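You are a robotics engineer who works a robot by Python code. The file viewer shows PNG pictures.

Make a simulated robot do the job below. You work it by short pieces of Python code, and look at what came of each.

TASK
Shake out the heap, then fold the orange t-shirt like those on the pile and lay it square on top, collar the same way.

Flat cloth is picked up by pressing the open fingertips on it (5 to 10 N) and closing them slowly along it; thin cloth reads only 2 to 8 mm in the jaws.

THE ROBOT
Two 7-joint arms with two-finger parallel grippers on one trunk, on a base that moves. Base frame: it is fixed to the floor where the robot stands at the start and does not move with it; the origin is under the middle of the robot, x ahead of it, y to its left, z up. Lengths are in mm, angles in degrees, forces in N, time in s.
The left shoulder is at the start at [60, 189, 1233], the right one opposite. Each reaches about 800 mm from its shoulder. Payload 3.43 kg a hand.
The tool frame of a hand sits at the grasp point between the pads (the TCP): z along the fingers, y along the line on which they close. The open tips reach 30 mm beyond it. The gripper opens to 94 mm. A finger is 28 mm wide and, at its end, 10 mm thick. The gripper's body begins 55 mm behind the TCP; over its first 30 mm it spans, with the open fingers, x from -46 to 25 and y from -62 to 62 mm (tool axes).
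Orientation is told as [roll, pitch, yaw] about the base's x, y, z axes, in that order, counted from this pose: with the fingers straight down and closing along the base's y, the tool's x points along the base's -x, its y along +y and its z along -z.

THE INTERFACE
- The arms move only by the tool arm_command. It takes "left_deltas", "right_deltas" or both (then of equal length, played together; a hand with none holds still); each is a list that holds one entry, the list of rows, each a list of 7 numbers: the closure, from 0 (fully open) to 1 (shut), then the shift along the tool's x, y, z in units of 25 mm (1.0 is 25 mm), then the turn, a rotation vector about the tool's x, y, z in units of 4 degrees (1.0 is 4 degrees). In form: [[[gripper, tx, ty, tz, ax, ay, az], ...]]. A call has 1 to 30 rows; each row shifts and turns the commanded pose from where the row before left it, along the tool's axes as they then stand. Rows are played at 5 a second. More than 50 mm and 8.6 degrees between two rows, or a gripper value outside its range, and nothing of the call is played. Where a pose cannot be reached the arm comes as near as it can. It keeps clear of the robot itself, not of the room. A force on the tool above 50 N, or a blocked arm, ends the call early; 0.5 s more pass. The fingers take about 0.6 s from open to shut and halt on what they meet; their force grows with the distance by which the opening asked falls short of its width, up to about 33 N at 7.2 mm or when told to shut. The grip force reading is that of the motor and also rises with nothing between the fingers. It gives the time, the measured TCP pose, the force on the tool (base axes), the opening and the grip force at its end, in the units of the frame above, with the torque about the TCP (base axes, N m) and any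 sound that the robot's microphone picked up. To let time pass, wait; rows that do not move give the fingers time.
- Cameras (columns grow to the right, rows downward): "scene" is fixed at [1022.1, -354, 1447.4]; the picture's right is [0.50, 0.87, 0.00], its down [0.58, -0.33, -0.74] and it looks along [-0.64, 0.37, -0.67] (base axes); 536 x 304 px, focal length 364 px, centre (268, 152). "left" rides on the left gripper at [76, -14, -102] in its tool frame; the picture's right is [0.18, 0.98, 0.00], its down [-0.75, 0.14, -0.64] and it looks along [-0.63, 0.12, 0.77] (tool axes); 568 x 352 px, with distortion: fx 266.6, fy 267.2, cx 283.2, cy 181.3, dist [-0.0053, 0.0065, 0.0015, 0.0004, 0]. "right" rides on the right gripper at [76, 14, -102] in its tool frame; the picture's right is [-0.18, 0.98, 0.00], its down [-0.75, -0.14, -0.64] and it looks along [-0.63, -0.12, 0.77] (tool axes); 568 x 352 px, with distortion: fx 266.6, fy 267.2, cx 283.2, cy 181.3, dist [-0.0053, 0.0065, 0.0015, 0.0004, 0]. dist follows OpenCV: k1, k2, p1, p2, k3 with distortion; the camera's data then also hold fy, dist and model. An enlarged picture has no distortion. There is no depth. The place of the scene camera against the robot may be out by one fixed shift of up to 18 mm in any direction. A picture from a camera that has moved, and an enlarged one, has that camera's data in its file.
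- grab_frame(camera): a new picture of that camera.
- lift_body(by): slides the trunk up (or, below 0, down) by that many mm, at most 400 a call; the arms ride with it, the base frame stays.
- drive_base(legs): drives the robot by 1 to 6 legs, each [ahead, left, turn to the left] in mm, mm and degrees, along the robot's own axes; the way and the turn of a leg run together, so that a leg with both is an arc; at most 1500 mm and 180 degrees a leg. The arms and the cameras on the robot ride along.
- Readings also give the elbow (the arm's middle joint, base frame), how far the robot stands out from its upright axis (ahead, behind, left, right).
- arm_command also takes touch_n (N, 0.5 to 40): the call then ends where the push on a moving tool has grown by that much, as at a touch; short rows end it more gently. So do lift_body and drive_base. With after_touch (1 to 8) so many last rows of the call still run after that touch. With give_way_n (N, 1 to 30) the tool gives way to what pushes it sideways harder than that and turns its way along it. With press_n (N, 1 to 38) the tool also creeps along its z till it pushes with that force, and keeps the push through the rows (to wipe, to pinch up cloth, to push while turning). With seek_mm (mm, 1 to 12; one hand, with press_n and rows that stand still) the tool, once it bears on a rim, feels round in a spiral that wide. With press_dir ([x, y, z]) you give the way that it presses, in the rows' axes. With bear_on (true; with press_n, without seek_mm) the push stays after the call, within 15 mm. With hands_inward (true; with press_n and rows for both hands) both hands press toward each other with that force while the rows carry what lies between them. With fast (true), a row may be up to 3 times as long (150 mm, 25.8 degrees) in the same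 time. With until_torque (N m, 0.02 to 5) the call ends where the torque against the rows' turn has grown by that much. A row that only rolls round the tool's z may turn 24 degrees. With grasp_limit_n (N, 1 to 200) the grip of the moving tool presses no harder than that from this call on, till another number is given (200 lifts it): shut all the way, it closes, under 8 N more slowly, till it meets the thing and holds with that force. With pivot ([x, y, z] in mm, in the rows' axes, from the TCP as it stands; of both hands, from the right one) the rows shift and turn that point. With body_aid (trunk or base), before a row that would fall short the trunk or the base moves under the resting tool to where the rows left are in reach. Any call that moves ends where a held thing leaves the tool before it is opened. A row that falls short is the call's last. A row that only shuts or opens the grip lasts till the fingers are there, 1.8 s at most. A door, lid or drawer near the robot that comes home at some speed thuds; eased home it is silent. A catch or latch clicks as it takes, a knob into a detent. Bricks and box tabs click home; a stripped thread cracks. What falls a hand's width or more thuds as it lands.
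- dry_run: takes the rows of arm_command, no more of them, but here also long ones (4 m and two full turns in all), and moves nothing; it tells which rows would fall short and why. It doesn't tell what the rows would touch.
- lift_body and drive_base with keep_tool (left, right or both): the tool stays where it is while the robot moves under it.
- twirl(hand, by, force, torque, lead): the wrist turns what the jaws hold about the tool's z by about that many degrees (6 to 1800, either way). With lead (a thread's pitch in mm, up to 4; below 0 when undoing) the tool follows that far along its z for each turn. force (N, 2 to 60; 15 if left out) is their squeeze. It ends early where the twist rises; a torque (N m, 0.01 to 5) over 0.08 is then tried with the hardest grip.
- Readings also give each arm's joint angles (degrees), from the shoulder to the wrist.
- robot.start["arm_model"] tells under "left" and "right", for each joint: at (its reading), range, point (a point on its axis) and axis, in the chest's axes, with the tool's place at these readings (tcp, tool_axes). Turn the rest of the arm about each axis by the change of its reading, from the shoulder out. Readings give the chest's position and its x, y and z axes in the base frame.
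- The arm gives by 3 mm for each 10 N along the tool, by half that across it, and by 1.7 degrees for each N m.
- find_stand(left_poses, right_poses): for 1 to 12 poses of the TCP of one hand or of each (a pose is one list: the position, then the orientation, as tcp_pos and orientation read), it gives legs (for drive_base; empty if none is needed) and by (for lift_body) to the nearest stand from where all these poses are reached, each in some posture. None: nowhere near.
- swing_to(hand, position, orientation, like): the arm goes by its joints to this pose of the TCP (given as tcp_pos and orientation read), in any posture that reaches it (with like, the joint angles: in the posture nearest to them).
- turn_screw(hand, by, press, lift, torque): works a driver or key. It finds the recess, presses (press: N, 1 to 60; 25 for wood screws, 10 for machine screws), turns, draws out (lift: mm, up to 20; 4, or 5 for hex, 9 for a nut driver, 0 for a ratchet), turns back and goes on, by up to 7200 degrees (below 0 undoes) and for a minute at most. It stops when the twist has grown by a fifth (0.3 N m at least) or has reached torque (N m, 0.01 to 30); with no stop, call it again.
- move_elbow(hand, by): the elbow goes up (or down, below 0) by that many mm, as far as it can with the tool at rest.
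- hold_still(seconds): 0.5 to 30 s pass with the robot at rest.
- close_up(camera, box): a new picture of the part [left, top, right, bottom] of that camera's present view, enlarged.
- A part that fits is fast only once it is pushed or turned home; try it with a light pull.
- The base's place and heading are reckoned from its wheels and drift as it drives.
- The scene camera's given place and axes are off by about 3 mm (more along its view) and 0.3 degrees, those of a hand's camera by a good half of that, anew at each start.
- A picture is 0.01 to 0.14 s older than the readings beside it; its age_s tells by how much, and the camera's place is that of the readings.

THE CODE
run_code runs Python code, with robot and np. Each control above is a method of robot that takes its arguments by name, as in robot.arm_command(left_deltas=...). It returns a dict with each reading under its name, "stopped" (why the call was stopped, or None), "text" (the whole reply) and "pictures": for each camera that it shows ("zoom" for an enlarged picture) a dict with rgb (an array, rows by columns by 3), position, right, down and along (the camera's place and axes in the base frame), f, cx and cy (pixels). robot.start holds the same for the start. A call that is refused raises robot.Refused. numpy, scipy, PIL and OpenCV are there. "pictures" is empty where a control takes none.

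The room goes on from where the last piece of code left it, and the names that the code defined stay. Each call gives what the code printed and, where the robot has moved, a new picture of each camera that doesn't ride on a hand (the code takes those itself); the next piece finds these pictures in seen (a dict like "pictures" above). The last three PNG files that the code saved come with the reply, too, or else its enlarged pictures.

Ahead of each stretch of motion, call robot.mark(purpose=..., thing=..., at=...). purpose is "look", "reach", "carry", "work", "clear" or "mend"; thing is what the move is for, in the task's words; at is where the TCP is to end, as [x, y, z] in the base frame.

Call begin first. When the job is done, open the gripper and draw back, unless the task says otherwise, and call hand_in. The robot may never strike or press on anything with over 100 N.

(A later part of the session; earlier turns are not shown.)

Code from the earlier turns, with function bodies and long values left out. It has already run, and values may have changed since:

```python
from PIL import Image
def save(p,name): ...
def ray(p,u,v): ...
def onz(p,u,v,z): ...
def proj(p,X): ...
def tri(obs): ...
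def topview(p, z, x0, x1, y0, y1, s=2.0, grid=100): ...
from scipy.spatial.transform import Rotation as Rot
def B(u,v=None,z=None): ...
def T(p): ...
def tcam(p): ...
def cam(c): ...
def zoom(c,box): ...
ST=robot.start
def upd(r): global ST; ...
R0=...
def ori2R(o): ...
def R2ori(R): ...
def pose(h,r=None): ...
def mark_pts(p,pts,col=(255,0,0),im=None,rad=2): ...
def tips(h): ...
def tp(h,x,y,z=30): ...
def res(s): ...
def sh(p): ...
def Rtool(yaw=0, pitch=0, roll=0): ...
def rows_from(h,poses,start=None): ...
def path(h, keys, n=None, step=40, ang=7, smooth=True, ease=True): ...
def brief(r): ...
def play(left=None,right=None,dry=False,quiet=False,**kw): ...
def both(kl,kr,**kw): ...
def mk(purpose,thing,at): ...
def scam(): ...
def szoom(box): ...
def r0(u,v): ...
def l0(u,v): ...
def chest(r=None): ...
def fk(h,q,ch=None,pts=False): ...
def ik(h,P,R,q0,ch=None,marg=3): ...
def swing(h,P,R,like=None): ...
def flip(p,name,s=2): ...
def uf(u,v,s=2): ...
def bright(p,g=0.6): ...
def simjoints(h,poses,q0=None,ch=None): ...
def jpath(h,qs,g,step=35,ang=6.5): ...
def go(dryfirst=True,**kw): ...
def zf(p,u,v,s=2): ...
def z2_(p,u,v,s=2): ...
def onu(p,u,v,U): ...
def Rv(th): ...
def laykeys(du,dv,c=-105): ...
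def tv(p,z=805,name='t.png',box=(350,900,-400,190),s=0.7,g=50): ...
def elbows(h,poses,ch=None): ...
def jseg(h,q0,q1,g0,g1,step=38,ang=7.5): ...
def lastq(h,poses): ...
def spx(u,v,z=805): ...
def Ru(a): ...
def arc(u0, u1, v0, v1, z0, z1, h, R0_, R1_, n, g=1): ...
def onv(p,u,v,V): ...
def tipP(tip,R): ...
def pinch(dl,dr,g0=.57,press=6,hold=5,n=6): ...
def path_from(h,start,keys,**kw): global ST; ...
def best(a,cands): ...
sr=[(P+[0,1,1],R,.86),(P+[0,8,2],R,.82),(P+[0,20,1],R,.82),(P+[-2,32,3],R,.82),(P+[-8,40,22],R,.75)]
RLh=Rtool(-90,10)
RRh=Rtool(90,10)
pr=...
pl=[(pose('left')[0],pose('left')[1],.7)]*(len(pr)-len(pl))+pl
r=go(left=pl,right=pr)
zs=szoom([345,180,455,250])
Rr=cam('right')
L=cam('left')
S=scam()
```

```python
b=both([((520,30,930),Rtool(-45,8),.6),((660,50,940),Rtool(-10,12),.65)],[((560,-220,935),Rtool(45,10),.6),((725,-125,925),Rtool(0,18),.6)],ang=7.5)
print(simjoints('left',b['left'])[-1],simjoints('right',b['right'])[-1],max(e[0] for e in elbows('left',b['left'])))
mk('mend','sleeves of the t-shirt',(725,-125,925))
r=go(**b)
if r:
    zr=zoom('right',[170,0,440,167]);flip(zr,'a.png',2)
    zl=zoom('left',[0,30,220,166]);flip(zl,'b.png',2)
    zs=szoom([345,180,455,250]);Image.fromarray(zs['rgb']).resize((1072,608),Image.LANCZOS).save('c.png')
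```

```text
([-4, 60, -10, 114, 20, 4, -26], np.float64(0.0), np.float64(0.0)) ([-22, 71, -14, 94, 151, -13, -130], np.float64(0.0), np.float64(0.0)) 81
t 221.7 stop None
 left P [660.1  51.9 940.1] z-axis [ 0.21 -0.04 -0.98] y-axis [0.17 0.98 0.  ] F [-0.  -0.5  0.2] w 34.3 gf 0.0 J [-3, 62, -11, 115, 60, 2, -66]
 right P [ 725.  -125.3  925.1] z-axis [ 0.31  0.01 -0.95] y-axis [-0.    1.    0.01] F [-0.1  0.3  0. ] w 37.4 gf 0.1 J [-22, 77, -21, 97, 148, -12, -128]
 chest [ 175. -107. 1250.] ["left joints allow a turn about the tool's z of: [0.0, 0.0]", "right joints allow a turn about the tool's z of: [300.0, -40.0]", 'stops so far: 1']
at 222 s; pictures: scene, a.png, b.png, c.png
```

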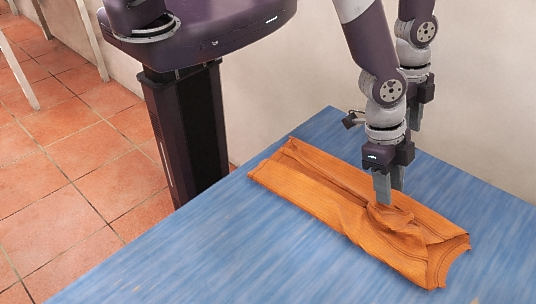

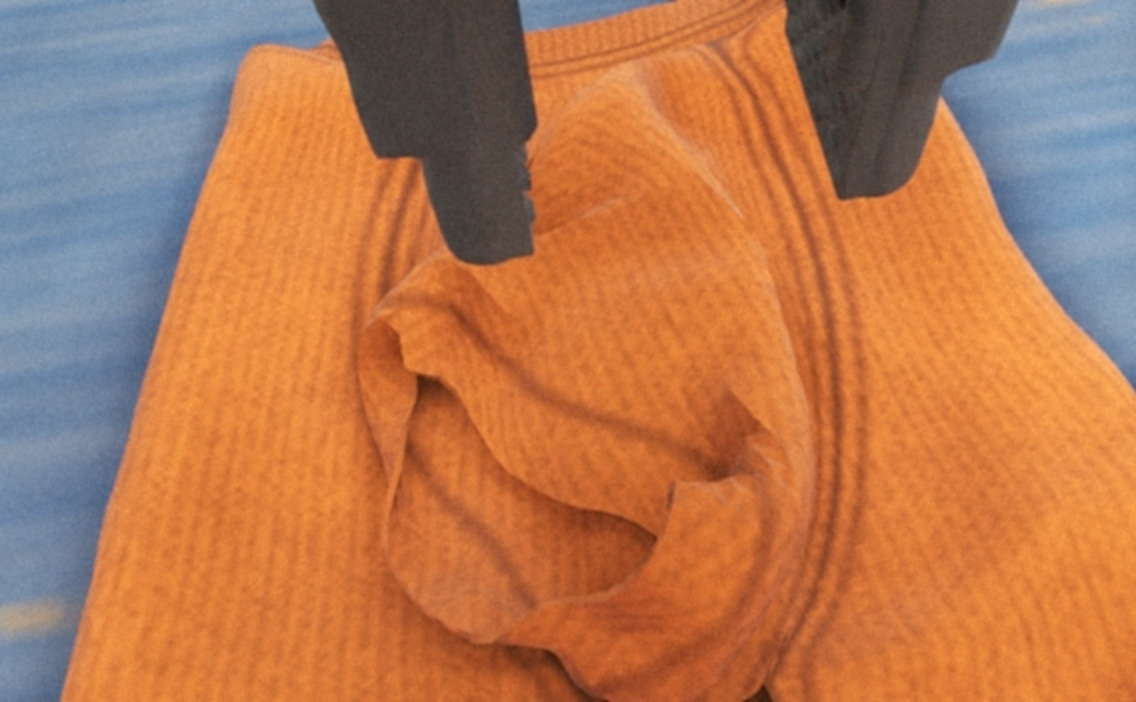

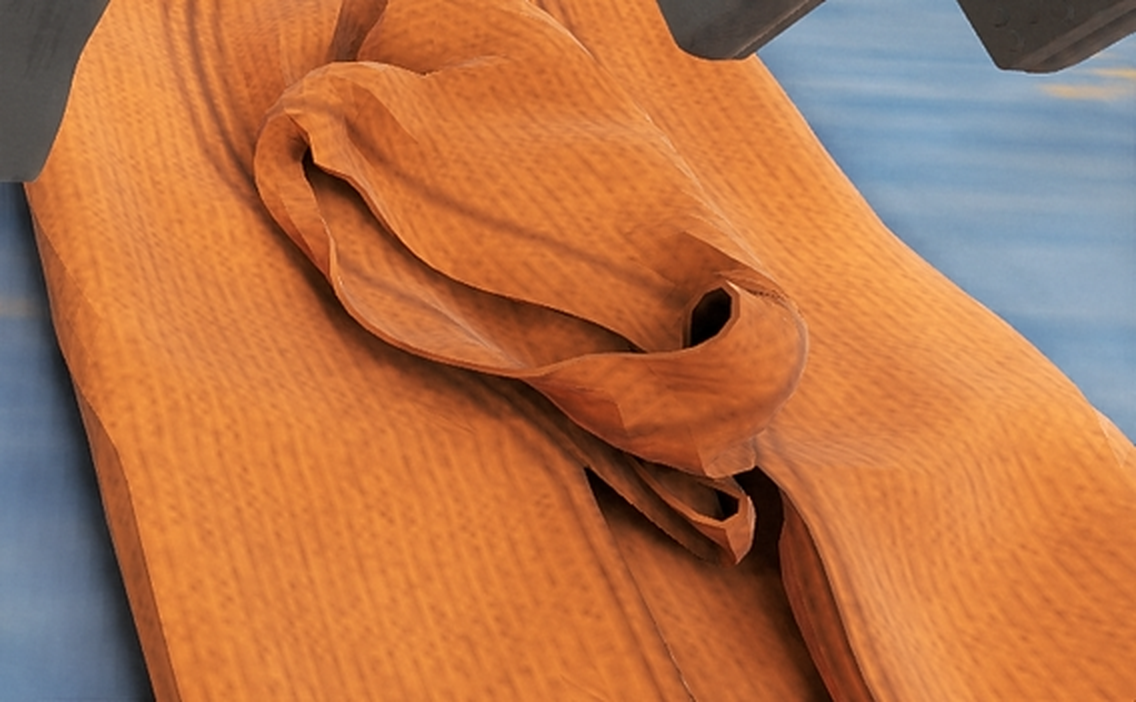

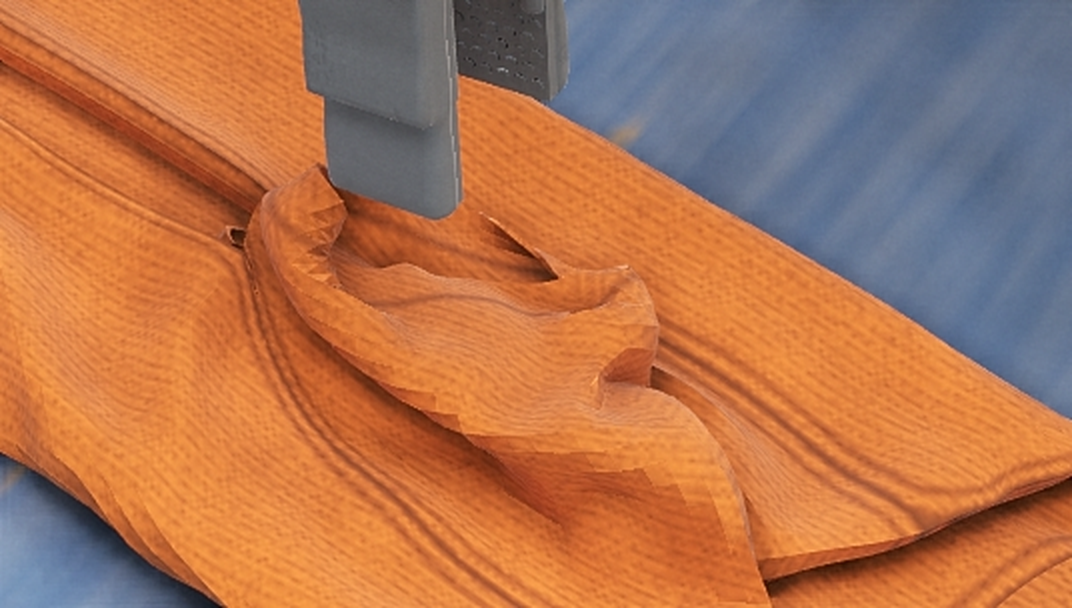

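```python
pts={'tip':[(386,320),(290,112),(624,268)],'top hem mid':[(510,472),(440,272),(405,265)],'underarm rim':[(690,483),(728,283),(322,168)],'low rim':[(490,642),(527,378),None],'low edge':[(388,480),(333,278),(490,218)],'notch':[(415,372),(312,162),(557,278)],'stitch crease':[(722,470),(690,290),None],'far dimple':[(645,195),(500,57),(600,405)]}
for k,(a,b_,c_) in pts.items():
    o=[zf(zr,*a),zf(zl,*b_)]+([z2_(zs,*c_)] if c_ else [])
    X,e=tri(o);X2,e2=tri([o[0],o[-1]]);print(k,X.round(),np.round(e,1),X2.round())
print('left underarm',tri([zf(zl,738,562),z2_(zs,228,232)]))
Image.fromarray(topview(zr,830,660,860,-200,-20,0.25,20)).save('a.png')
```

```text
tip [761. -76. 831.] [5.4 5.1 0.8] [761. -78. 837.]
top hem mid [726. -98. 823.] [9.9 4.9 8.6] [ 725. -103.  832.]
underarm rim [ 702. -120.  855.] [7.2 5.9 3.4] [ 702. -124.  864.]
low rim [702. -93. 830.] [5.3 5.3] [702. -93. 830.]
low edge [729. -76. 824.] [9.4 7.6 2.4] [731. -81. 833.]
notch [751. -81. 825.] [6.7 4.2 3.9] [751. -85. 831.]
stitch crease [ 720. -131.  831.] [5.1 5.1] [ 720. -131.  831.]
far dimple [ 776. -125.  837.] [5.8 6.7 2.8] [ 777. -127.  843.]
left underarm (array([ 676.19186003, -120.14410666,  815.08728167]), [3.716183457172958, 3.7161834571728734])
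at 222 s; pictures: a.png
```

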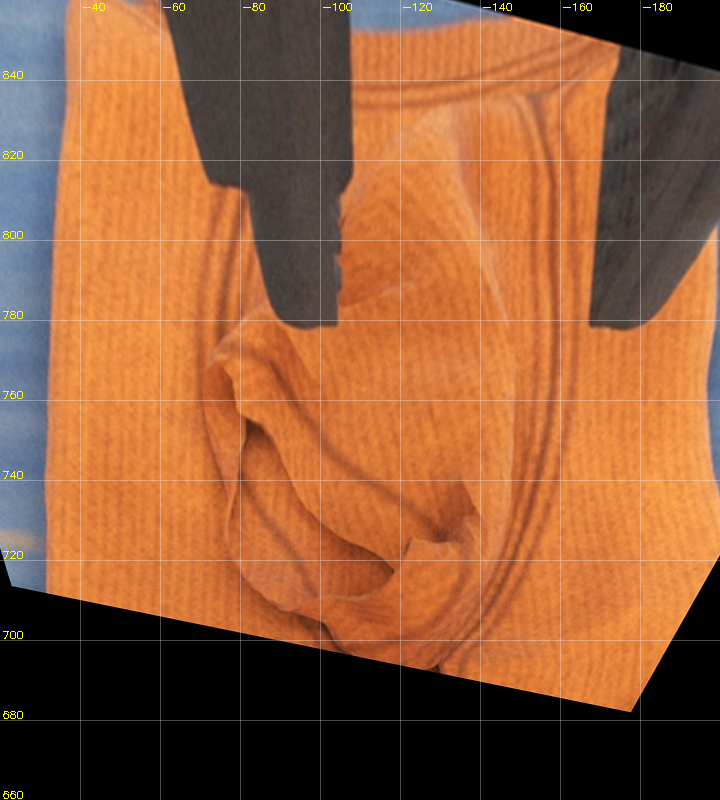

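```python
Rg=Rtool(0,20)@Rot.from_euler('z',-18,degrees=True).as_matrix();print(Rg.round(2))
Rg=Ru(-6)@Rg
tip=np.array([760,-81,828.])
pr=path('right',[(tipP(tip,Rg)+[-4,0,30],Rg,.64),(tipP(tip,Rg),Rg,.64)],step=20)
print(simjoints('right',pr)[-1])
mk('mend','right sleeve of the t-shirt',tipP(tip,Rg))
r=go(right=pr)
if r:
    flip(zoom('right',[150,20,420,190]),'a.png',1)
    flip(zoom('left',[0,30,220,166]),'b.png',1)
```

```text
[[-0.89 -0.29  0.34]
 [-0.31  0.95  0.  ]
 [-0.33 -0.11 -0.94]]
([-28, 95, -21, 71, 143, -25, -139], np.float64(0.0), np.float64(0.0))
t 223.4 stop None
 left P [660.5  52.2 940.4] z-axis [ 0.21 -0.04 -0.98] y-axis [0.17 0.98 0.  ] F [ 0.2 -0.4  0. ] w 34.3 gf 0.0 J [-3, 62, -11, 115, 59, 2, -66]
 right P [749.5 -77.9 855.3] z-axis [ 0.34 -0.1  -0.93] y-axis [-0.29  0.93 -0.21] F [-0.1  0.   0.1] w 34.7 gf 0.0 J [-28, 94, -20, 71, 142, -25, -137]
 chest [ 175. -107. 1250.] ["right joints allow a turn about the tool's z of: [310.0, -30.0]", 'stops so far: 1']
at 224 s; pictures: scene, a.png, b.png
```

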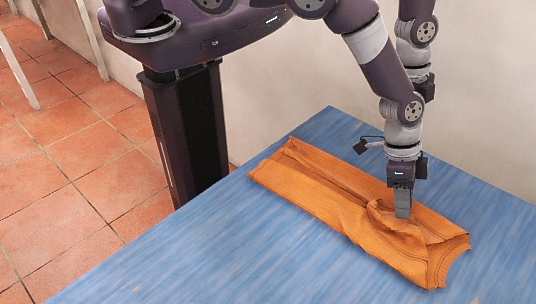

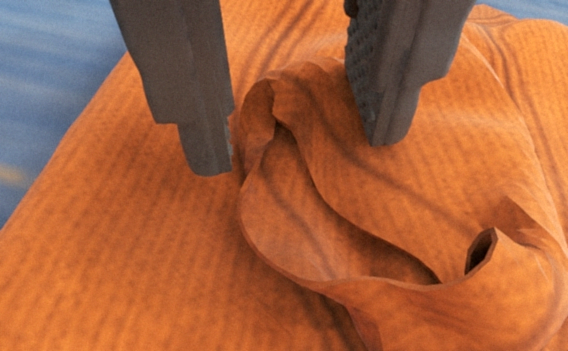

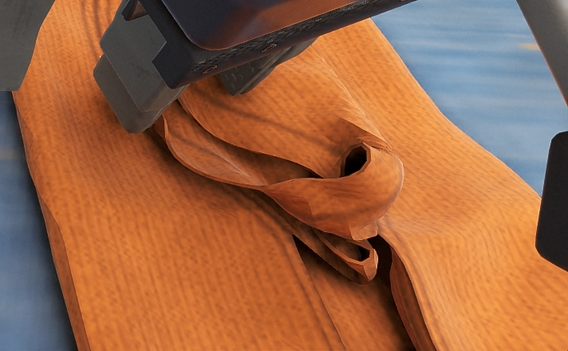

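```python
P,R=pose('right');n=R[:,1].copy();n[2]=0
play(right=[(P+[0,0,-4]-n*d+np.array([0,0,dz]),R,g) for d,dz,g in ((0,0,.64),(3,-1,.73),(6,-2,.82),(9,-3,.91),(11,-3,1),(11.5,-3,1))])
if ST['right_grip_width']>1:
    P,R=pose('right')
    pr=path('right',[(P+[2,-20,32],R,1),(P+[8,-85,68],Ru(12)@R,1)],step=20)
    go(right=pr)
zl=zoom('left',[0,20,240,168]);flip(zl,'b.png',2)
zr=zoom('right',[170,0,480,190]);flip(zr,'a.png',1)
zs=szoom([335,180,475,280]);Image.fromarray(zs['rgb']).resize((1072,608),Image.LANCZOS).save('c.png')
```

```text
t 224.9 stop None
 left P [660.5  52.1 940.4] z-axis [ 0.21 -0.04 -0.98] y-axis [0.17 0.98 0.  ] F [ 0.1 -0.5  0.1] w 34.3 gf 0.1 J [-3, 62, -11, 115, 59, 2, -66]
 right P [752.8 -89.2 848.9] z-axis [ 0.34 -0.1  -0.93] y-axis [-0.29  0.93 -0.21] F [-0.3  0.5 -0.2] w 2.0 gf 32.8 J [-27, 94, -19, 70, 142, -24, -138]
 chest [ 175. -107. 1250.] ["right joints allow a turn about the tool's z of: [310.0, -30.0]", 'stops so far: 1']
NOT RUN: right hand would fall short: row 6, 7 (row 6: joint 5 at its end (1 is at the shoulder); short by 5.0 mm and 1.0 degrees; another posture of the arm reaches the last pose; with body_aid the robot looks for a place from which the rows are in reach)
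at 225 s; pictures: scene, b.png, a.png, c.png
```

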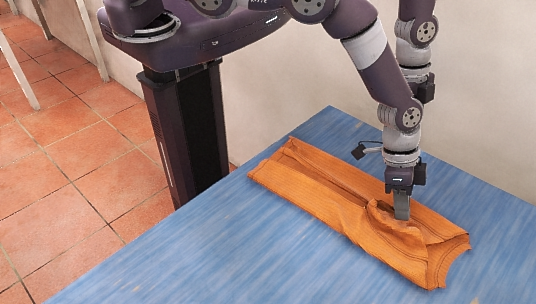

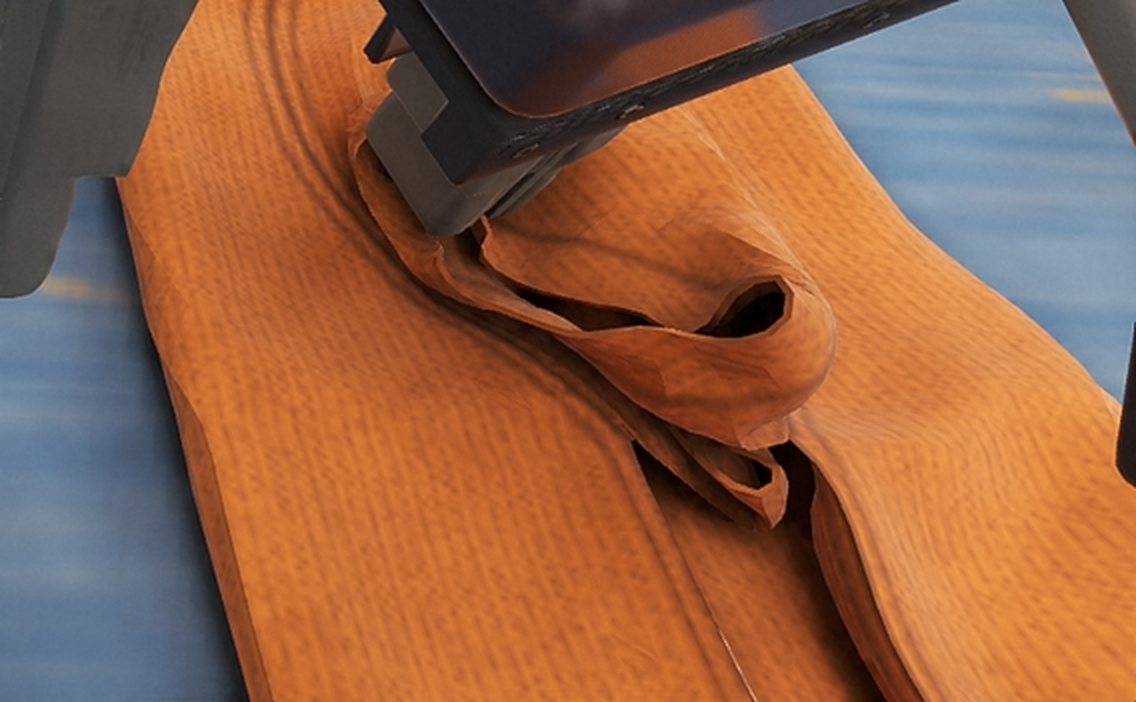

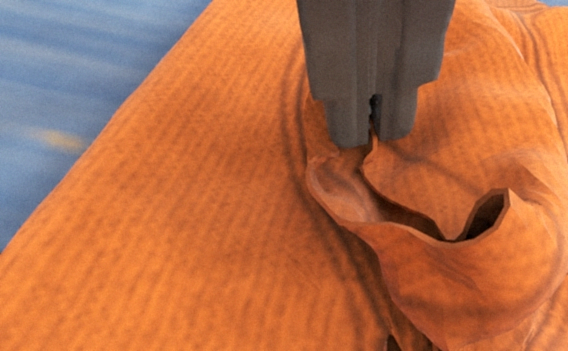

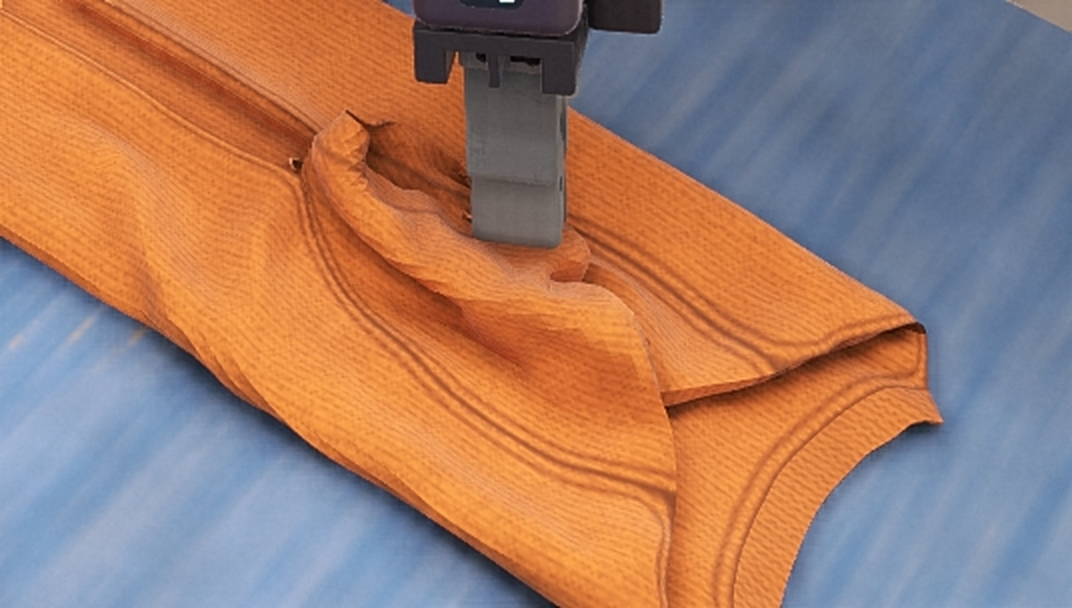

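```python
P,R=pose('right');t0=P+30*R[:,2];print(t0)
R1=Ru(-10)@Rv(6)@R
a=arc(t0[0],t0[0]+14,t0[1],t0[1]+30,t0[2]+3,829,22,R,R1,7)
mk('mend','smooth the right sleeve',a[-1][0])
go(right=a)
zl=zoom('left',[0,20,240,168]);flip(zl,'b.png',2)
zr=zoom('right',[100,0,410,190]);flip(zr,'a.png',1)
zs=szoom([335,180,475,280]);Image.fromarray(zs['rgb']).resize((1072,608),Image.LANCZOS).save('c.png')
```

```text
[763.10371733 -92.33298855 820.88305282]
NOT RUN: right hand would fall short: row 5, 6, 7 (row 5: the arm would meet the other arm; short by 8.0 mm and 2.0 degrees; the last pose is in reach with the trunk moved by -100.0 mm; with body_aid the robot looks for a place from which the rows are in reach)
at 225 s; pictures: scene, b.png, a.png, c.png
```

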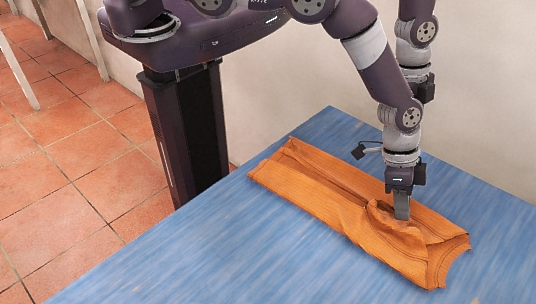

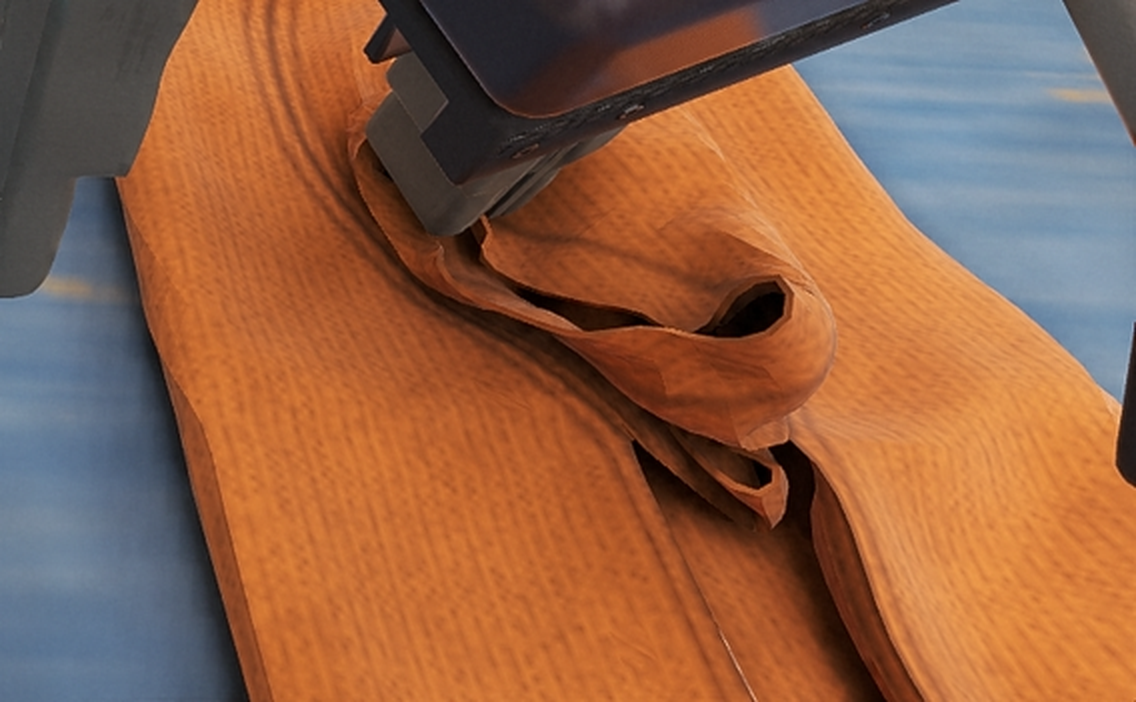

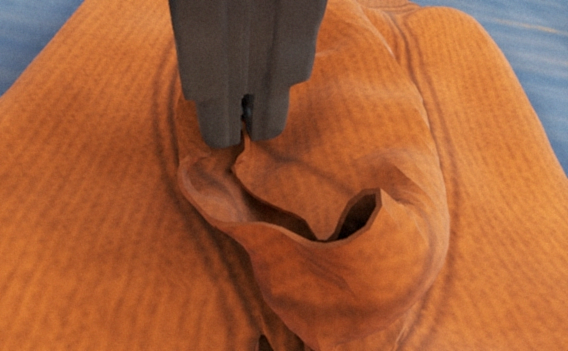

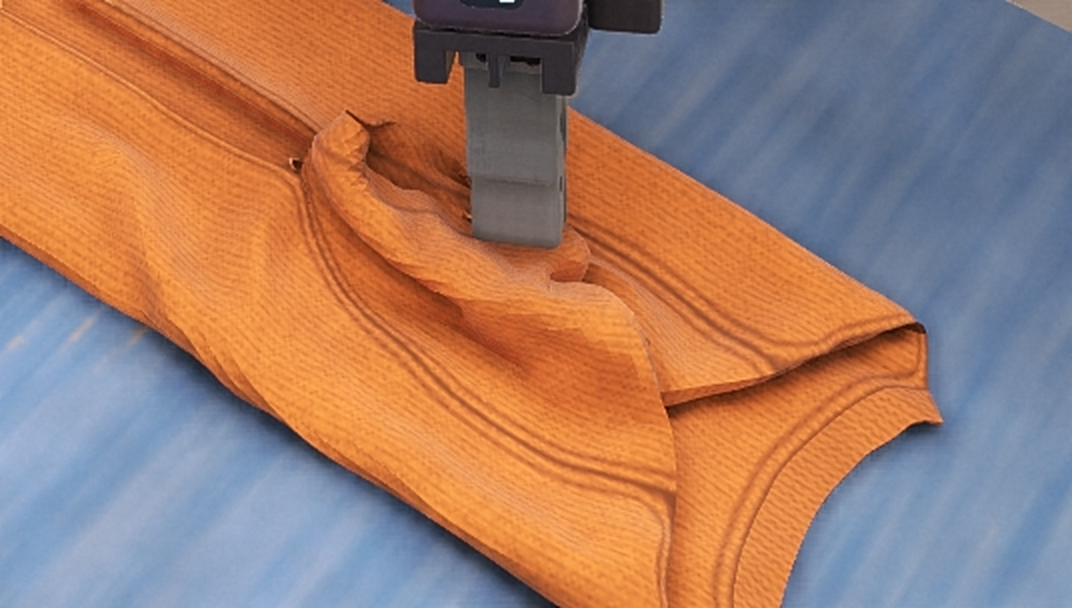

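```python
R1=Ru(-4)@Rv(6)@R
a=arc(t0[0],t0[0]+14,t0[1],t0[1]+30,t0[2]+3,829,22,R,R1,8)
pl=path('left',[((610,80,940),Rtool(-25,14),.6)],n=5)
mk('mend','smooth the right sleeve',a[-1][0])
go(right=a,left=pl)
zl=zoom('left',[40,20,280,168]);flip(zl,'b.png',2)
zr=zoom('right',[100,0,410,190]);flip(zr,'a.png',1)
zs=szoom([335,180,475,280]);Image.fromarray(zs['rgb']).resize((1072,608),Image.LANCZOS).save('c.png')
```

```text
t 227.4 stop None
 left P [607.8  81.3 938.7] z-axis [ 0.23 -0.11 -0.97] y-axis [0.42 0.91 0.  ] F [ 0.4 -0.4  0.2] w 37.4 gf 0.1 J [4, 26, 41, 100, 85, 7, -113]
 right P [764.4 -57.3 855.4] z-axis [ 0.44 -0.16 -0.89] y-axis [-0.26  0.92 -0.3 ] F [-0.2  0.1  0. ] w 2.0 gf 32.6 J [-32, 93, -20, 68, 132, -30, -127]
 chest [ 175. -107. 1220.] ["left joints allow a turn about the tool's z of: [120.0, -340.0]", "right joints allow a turn about the tool's z of: [300.0, -40.0]", 'stops so far: 1']
at 227 s; pictures: scene, b.png, a.png, c.png
```

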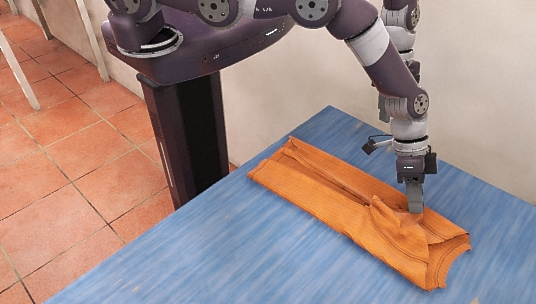

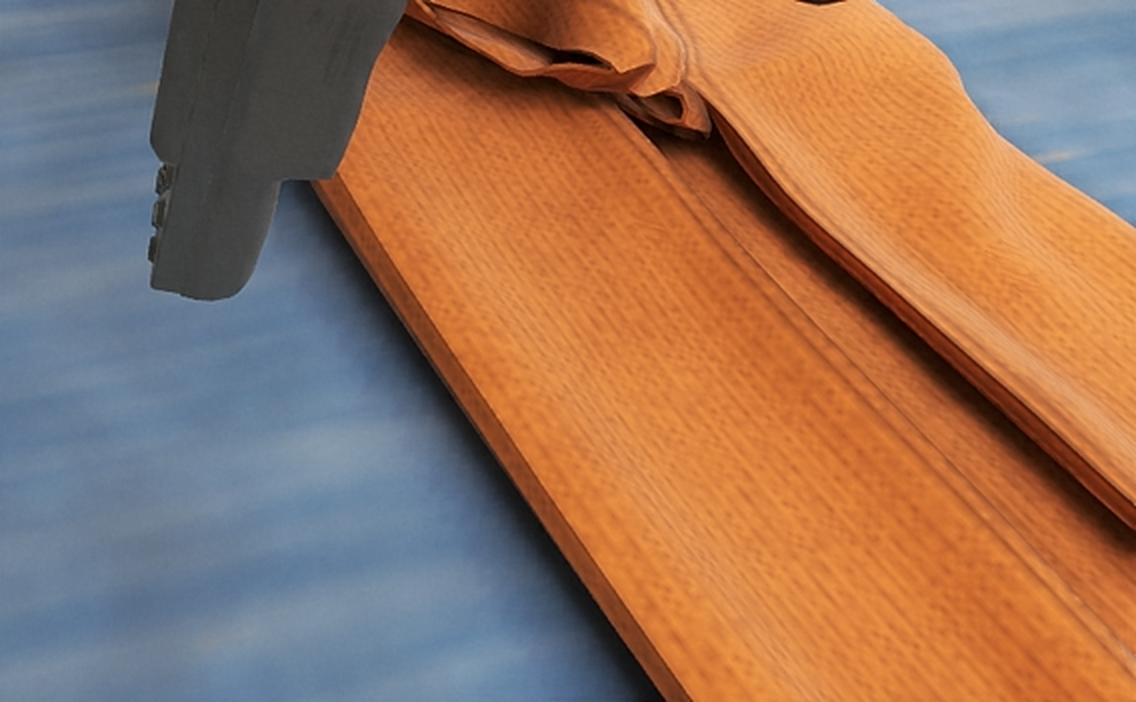

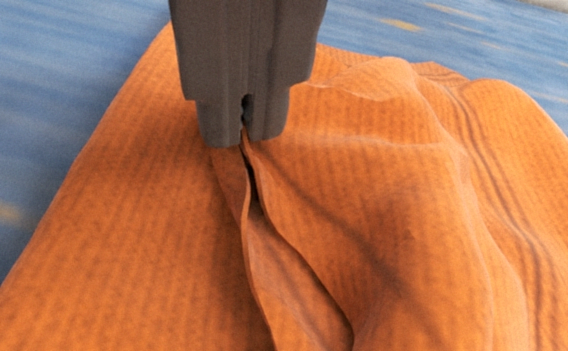

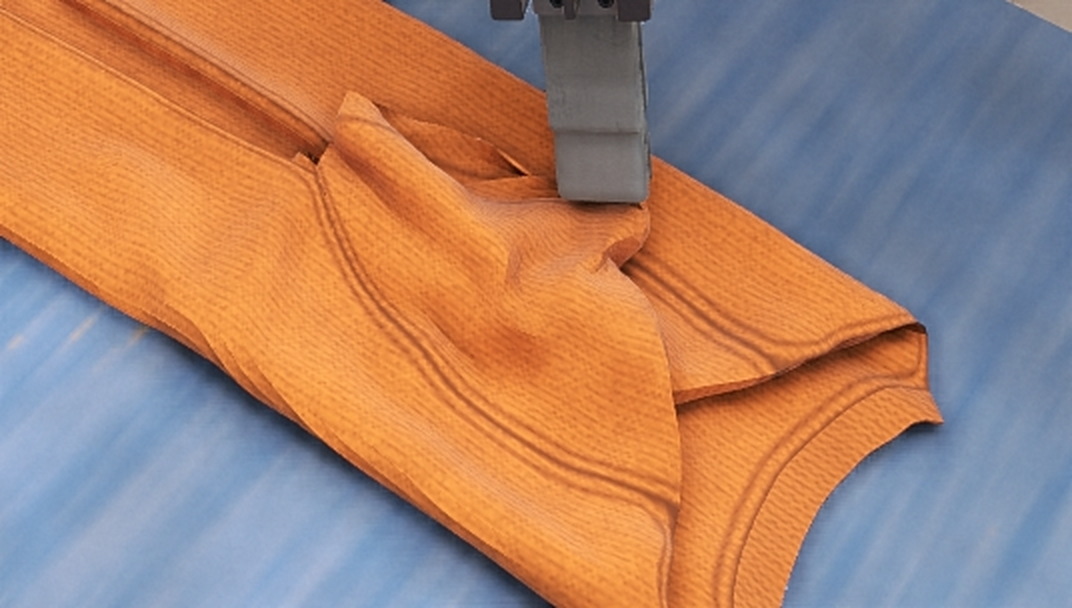

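```python
P,R=pose('right')
sr=[(P+[2,6,-1],R,1),(P+[2,8,0],R,.86),(P+[2,14,0],R,.82),(P+[2,26,0],R,.82),(P+[-2,32,8],R,.82),(P+[-14,28,40],R,.75)]
pr=sr+path_from('right',sr[-1],[((700,-130,935),Rtool(25,18),.6),((580,-260,935),Rtool(58,8),.55),((432,-212,880),RRh,.5)],ang=7.5,step=40)
pl=path('left',[((520,30,925),Rtool(-55,10),.6),((420,-54,880),RLh,.5)],ang=7)
pl=[(pose('left')[0],pose('left')[1],.6)]*(len(pr)-len(pl))+pl
mk('reach','hem corners of the t-shirt',(432,-212,880))
r=go(left=pl,right=pr)
if r:
    L=cam('left');Rr=cam('right')
    zs=szoom([335,180,475,280]);Image.fromarray(zs['rgb']).resize((1072,608),Image.LANCZOS).save('c.png')
    zz=szoom([220,110,500,304]);tv(zz,812,'t.png',(350,920,-330,100),0.7)
    zr=zoom('right',[0,150,190,270]);flip(zr,'a.png',1)
```

```text
NOT RUN: right hand would fall short: row 10, 11, 12, 13, 14 (row 10: joint 5 at its end (1 is at the shoulder); short by 32.0 mm and 5.0 degrees; another posture of the arm reaches the last pose; with body_aid the robot looks for a place from which the rows are in reach)
at 227 s; pictures: scene
```

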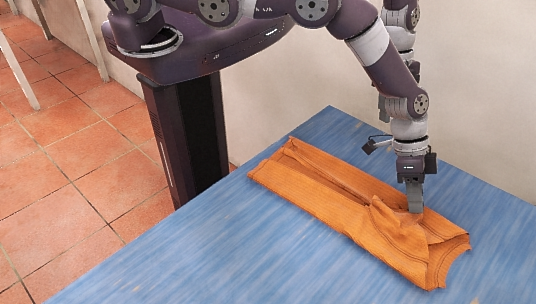

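```python
qa=lastq('right',sr+[(sr[-1][0]+[-25,0,25],R,.7)])
r=None
for seed in ([-13,-6,90,84,62,11,-139],[-10,20,55,107,-60,-16,-23]):
    qb,e1,e2=ik('right',np.array([432,-212,882.]),RRh,seed);print(qa.round(),qb.round(),e1)
    seg=jseg('right',qa,qb,.7,.5,step=38,ang=7)
    dP=sr[-1][0]+[-25,0,25]-fk('right',qa)[0]
    pr=sr+[(sr[-1][0]+[-25,0,25],R,.7)]+seg
    print([p[0].round().astype(int).tolist() for p in pr[5::2]])
    pl=path('left',[((520,30,925),Rtool(-55,10),.6),((420,-54,880),RLh,.5)],ang=7)
    pl=[(pose('left')[0],pose('left')[1],.6)]*(len(pr)-len(pl))+pl
    rr=play(left=pl,right=pr,dry=True)
    if 'every row' in rr['text']: break
```

```text
[ -37.   80.  -20.   83.  130.  -31. -121.] [ -14.   -4.   92.   88.   78.   10. -154.] 0.016793118629809357
[[750, -29, 895], [726, -49, 925], [709, -90, 929], [669, -129, 926], [608, -163, 916], [539, -188, 903], [468, -206, 889]]
every row is in reach
at 227 s; pictures: scene
```

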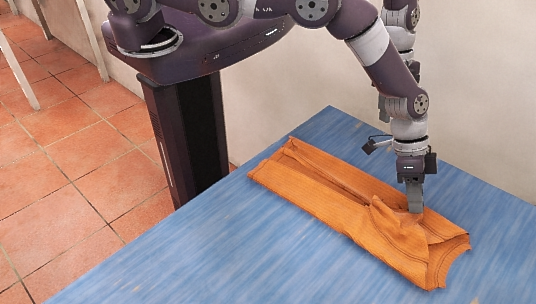

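```python
mk('reach','hem corners of the t-shirt',(432,-212,882))
r=go(left=pl,right=pr)
if r:
    L=cam('left');Rr=cam('right')
    zs=szoom([335,180,475,280]);Image.fromarray(zs['rgb']).resize((1072,608),Image.LANCZOS).save('c.png')
    zz=szoom([220,110,500,304]);tv(zz,812,'t.png',(350,920,-330,100),0.7)
    zr=zoom('right',[0,170,150,280]);flip(zr,'a.png',2)
```

```text
t 232.8 stop None
 left P [418.9 -53.9 879.2] z-axis [-0.   -0.17 -0.99] y-axis [ 1. -0. -0.] F [ 0.2 -0.1 -0.2] w 47.6 gf 0.1 J [-28, -4, 93, 85, 83, 8, -144]
 right P [ 432.  -212.1  881.5] z-axis [ 0.    0.17 -0.99] y-axis [-1. -0. -0.] F [-0.1  0.3  0.2] w 47.2 gf 0.0 J [-14, 55, 12, 138, -19, -30, -59]
 chest [ 173. -108. 1222.] ["left joints allow a turn about the tool's z of: [30.0, -360.0]", "right joints allow a turn about the tool's z of: [230.0, -200.0]", 'stops so far: 1']
at 233 s; pictures: scene, c.png, t.png, a.png
```

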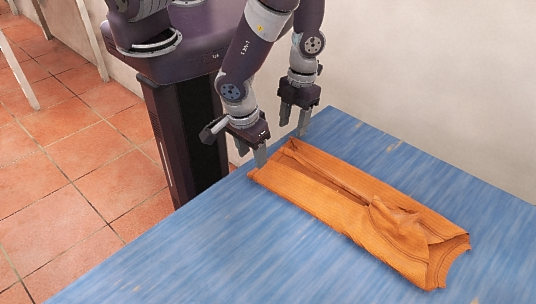

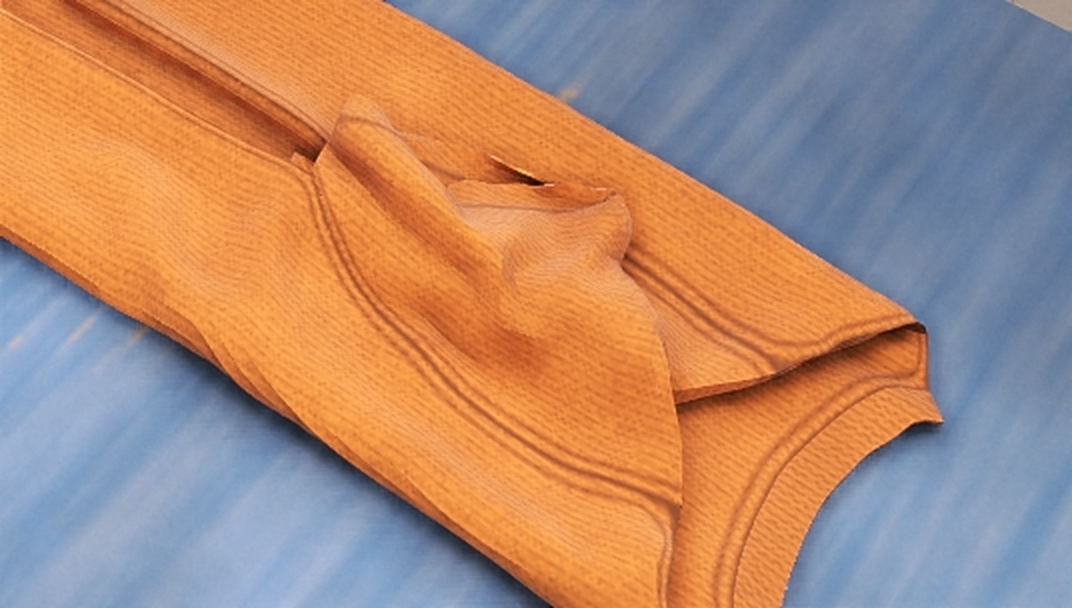

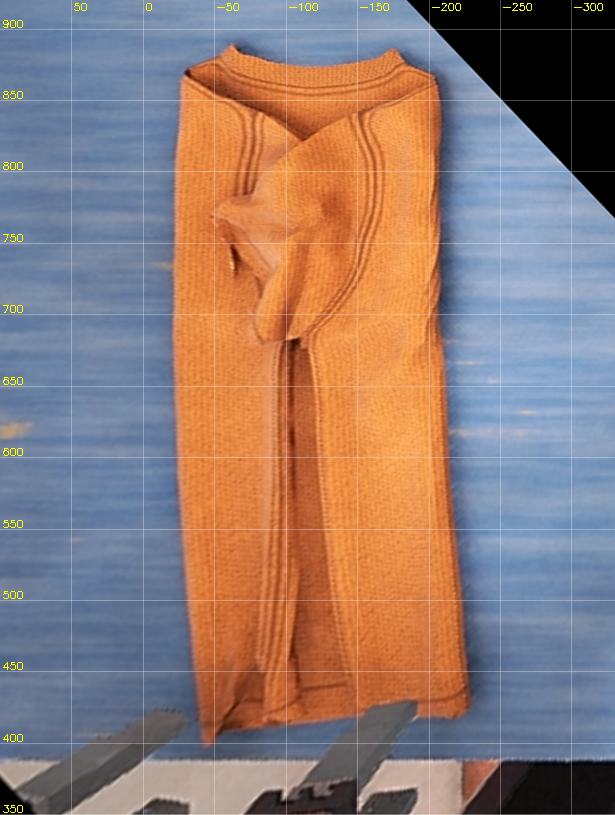

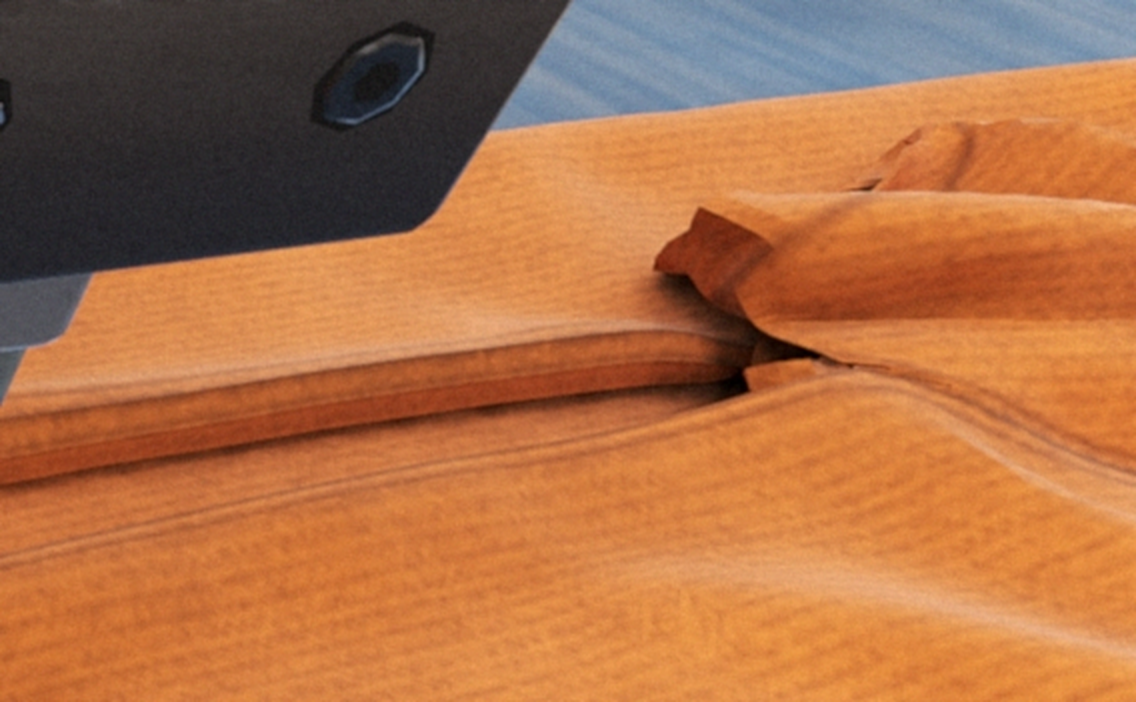

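```python
flip(Rr,'a.png',2);flip(L,'b.png',2)
C,CR=chest()
for bu,cz in [(175,1222),(215,1222),(215,1150),(235,1222),(235,1150)]:
    ch=(np.array([bu,-108,cz]),CR);out=[]
    for th in (0,8,16):
        q,e1,e2=ik('left',np.array([860,-40,845.]),Rv(th)@RLh,[-10,70,20,30,0,40,-80],ch)
        q2,e3,e4=ik('right',np.array([860,-190,845.]),Rv(th)@RRh,[-10,70,20,30,0,40,-80],ch)
        out.append((th,round(e1),round(e3)))
    print(bu,cz,out)
```

```text
175 1222 [(0, 28, 26), (8, 18, 16), (16, 6, 5)]
215 1222 [(0, 11, 10), (8, 0, 0), (16, 0, 0)]
215 1150 [(0, 8, 7), (8, 0, 0), (16, 0, 0)]
235 1222 [(0, 5, 4), (8, 0, 0), (16, 0, 0)]
235 1150 [(0, 3, 3), (8, 0, 0), (16, 0, 0)]
at 233 s; pictures: a.png, b.png
```

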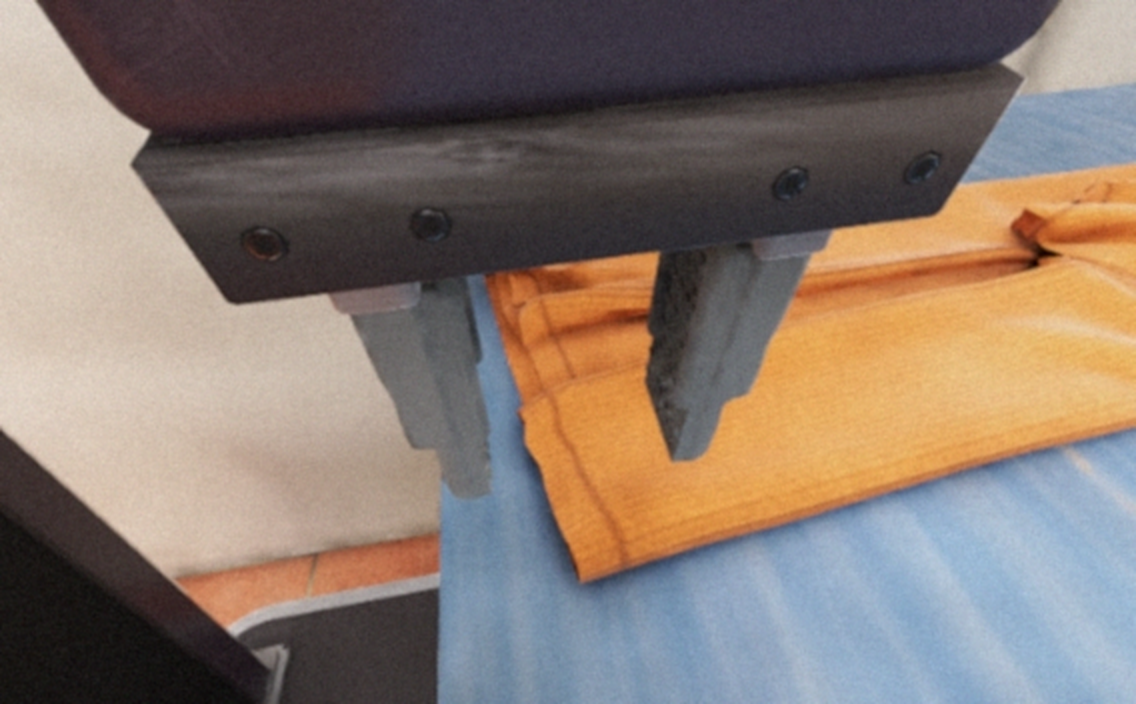

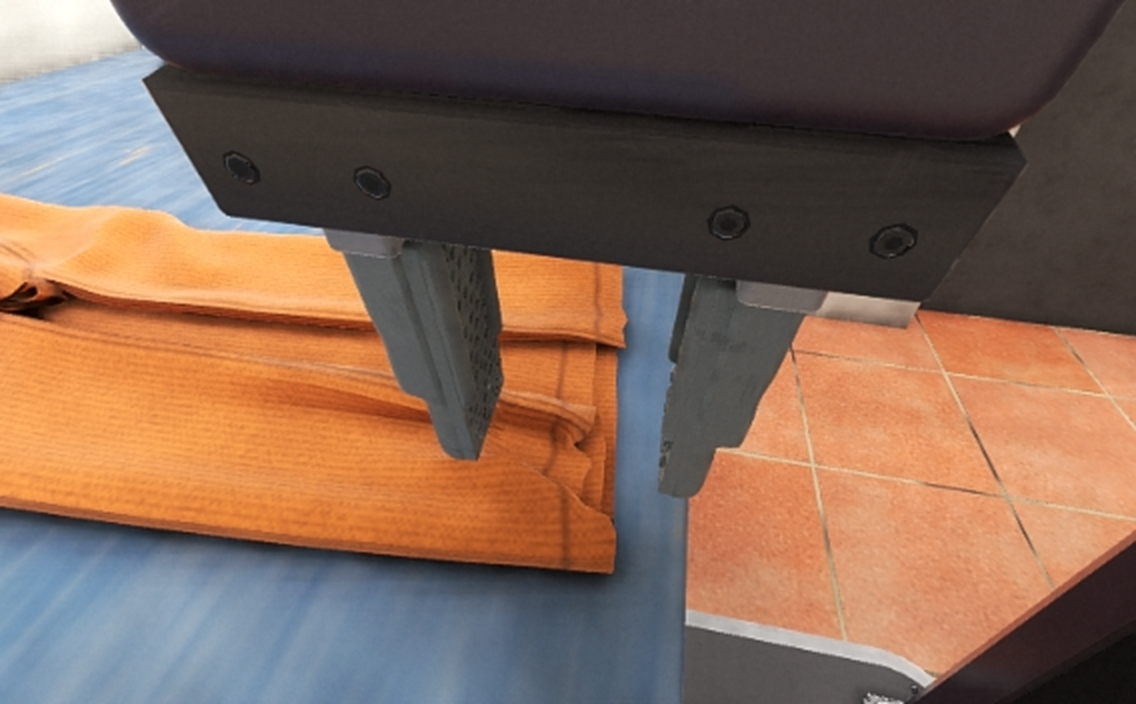

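```python
print('column front',onv(*zf(L,1136,560),-178).round(),onv(*zf(Rr,5,435),-38).round())
for bu,cz in [(205,1222),(205,1150),(215,1222)]:
    ch=(np.array([bu,-108,cz]),CR);out=[]
    for th in (-8,-12,-16):
        q,e1,e2=ik('left',np.array([756,-40,832.]),Rv(th)@RLh,[-10,70,20,30,0,40,-80],ch)
        q2,e3,e4=ik('right',np.array([756,-190,832.]),Rv(th)@RRh,[-10,70,20,30,0,40,-80],ch)
        out.append((th,round(e1),round(e3)))
    print(bu,cz,out,q.round())
Image.fromarray(topview(L,808,370,470,-130,-10,0.2,10)).save('a.png')
Image.fromarray(topview(Rr,808,380,480,-260,-140,0.2,10)).save('b.png')
```

```text
column front [  90. -178.  670.] [112. -38. 726.]
205 1222 [(-8, 0, 0), (-12, 3, 3), (-16, 8, 7)] [ -9.  93. -12.  57.  15.  52. -89.]
205 1150 [(-8, 0, 0), (-12, 3, 3), (-16, 8, 7)] [ -9.  80. -12.  69.  15.  52. -89.]
215 1222 [(-8, 0, 0), (-12, 1, 1), (-16, 6, 5)] [ -9.  92. -12.  59.  15.  52. -90.]
at 233 s; pictures: a.png, b.png
```

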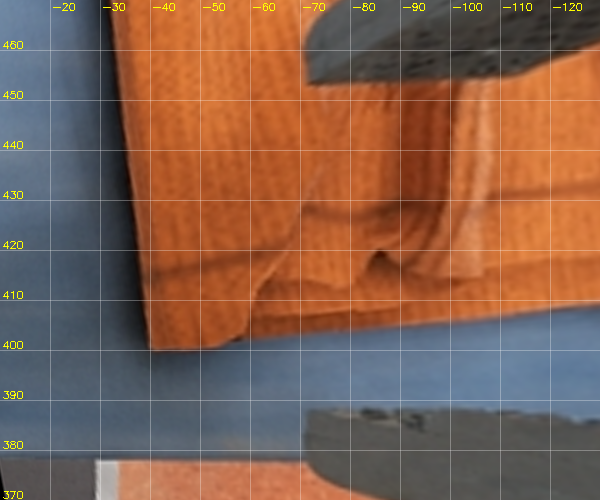

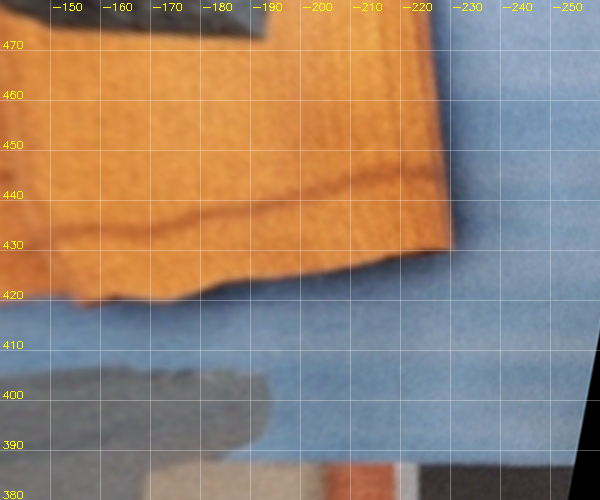

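```python
print('right leg foot',onz(R0,135,131,0).round(),'table corner',onz(R0,0,258,800).round())
S0=sh(tcam(robot.start['pictures']['scene']))
for z in (150,200,250,300):
    print(z,'scene0',[onz(S0,*uv,z).round()[:2].tolist() for uv in [(168,188),(178,210),(244,160)]],'L',[onz(*zf(L,*uv),z).round()[:2].tolist() for uv in [(688,612),(880,650),(935,682)]],'R',[onz(*zf(Rr,*uv),z).round()[:2].tolist() for uv in [(438,574),(270,608),(232,632)]])
z=zoom('left',[0,0,280,120]);flip(bright(z,.7),'a.png',1)
z=zoom('right',[300,0,568,120]);flip(bright(z,.7),'b.png',1)
```

```text
right leg foot [  429. -1217.     0.] table corner [  370. -1179.   800.]
150 scene0 [[-274.0, -111.0], [-130.0, -158.0], [-154.0, 272.0]] L [[265.0, -331.0], [-7.0, -331.0], [-72.0, -303.0]] R [[264.0, 129.0], [12.0, 124.0], [-35.0, 98.0]]
200 scene0 [[-229.0, -132.0], [-91.0, -176.0], [-113.0, 237.0]] L [[273.0, -309.0], [18.0, -309.0], [-43.0, -282.0]] R [[273.0, 102.0], [37.0, 98.0], [-8.0, 74.0]]
250 scene0 [[-184.0, -152.0], [-51.0, -195.0], [-73.0, 202.0]] L [[282.0, -286.0], [43.0, -286.0], [-13.0, -261.0]] R [[283.0, 76.0], [61.0, 72.0], [20.0, 49.0]]
300 scene0 [[-139.0, -172.0], [-12.0, -213.0], [-33.0, 166.0]] L [[290.0, -263.0], [68.0, -263.0], [16.0, -240.0]] R [[292.0, 49.0], [86.0, 46.0], [48.0, 25.0]]
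at 233 s; pictures: a.png, b.png
```

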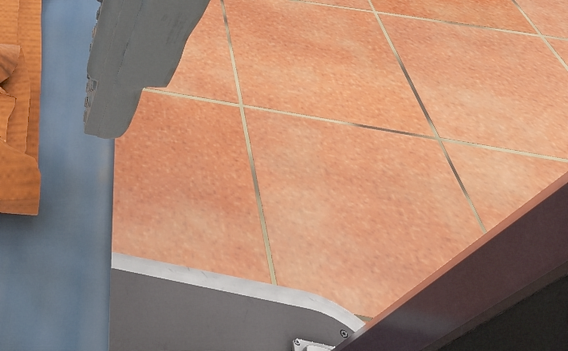

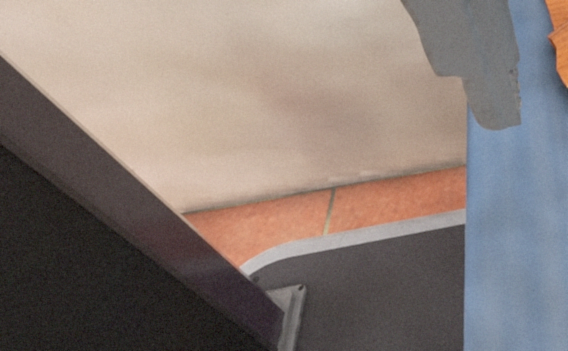

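```python
RLh2=Rv(5)@Rtool(-90,6);RRh2=Rv(5)@Rtool(90,6)
PL=tipP((414,-57,812),RLh2);PR=tipP((438,-208,815),RRh2)
mk('reach','hem corners of the t-shirt',PR)
r=go(**both([(PL,RLh2,.5)],[(PR,RRh2,.5)],step=18))
if r:
    pinch((19,0,0),(19,0,0),g0=.5,press=6,hold=5,n=7)
    flip(zoom('left',[170,30,400,173]),'a.png',1);flip(zoom('right',[170,30,400,173]),'b.png',1)
    save(szoom([235,115,335,200]),'c.png')
```

```text
NOT RUN: left hand would fall short: row 3, 4 (row 3: joint 3, 7 at its end (1 is at the shoulder); short by 14.0 mm and 2.0 degrees; another posture of the arm reaches the last pose; with body_aid the robot looks for a place from which the rows are in reach)
at 233 s; pictures: scene
```

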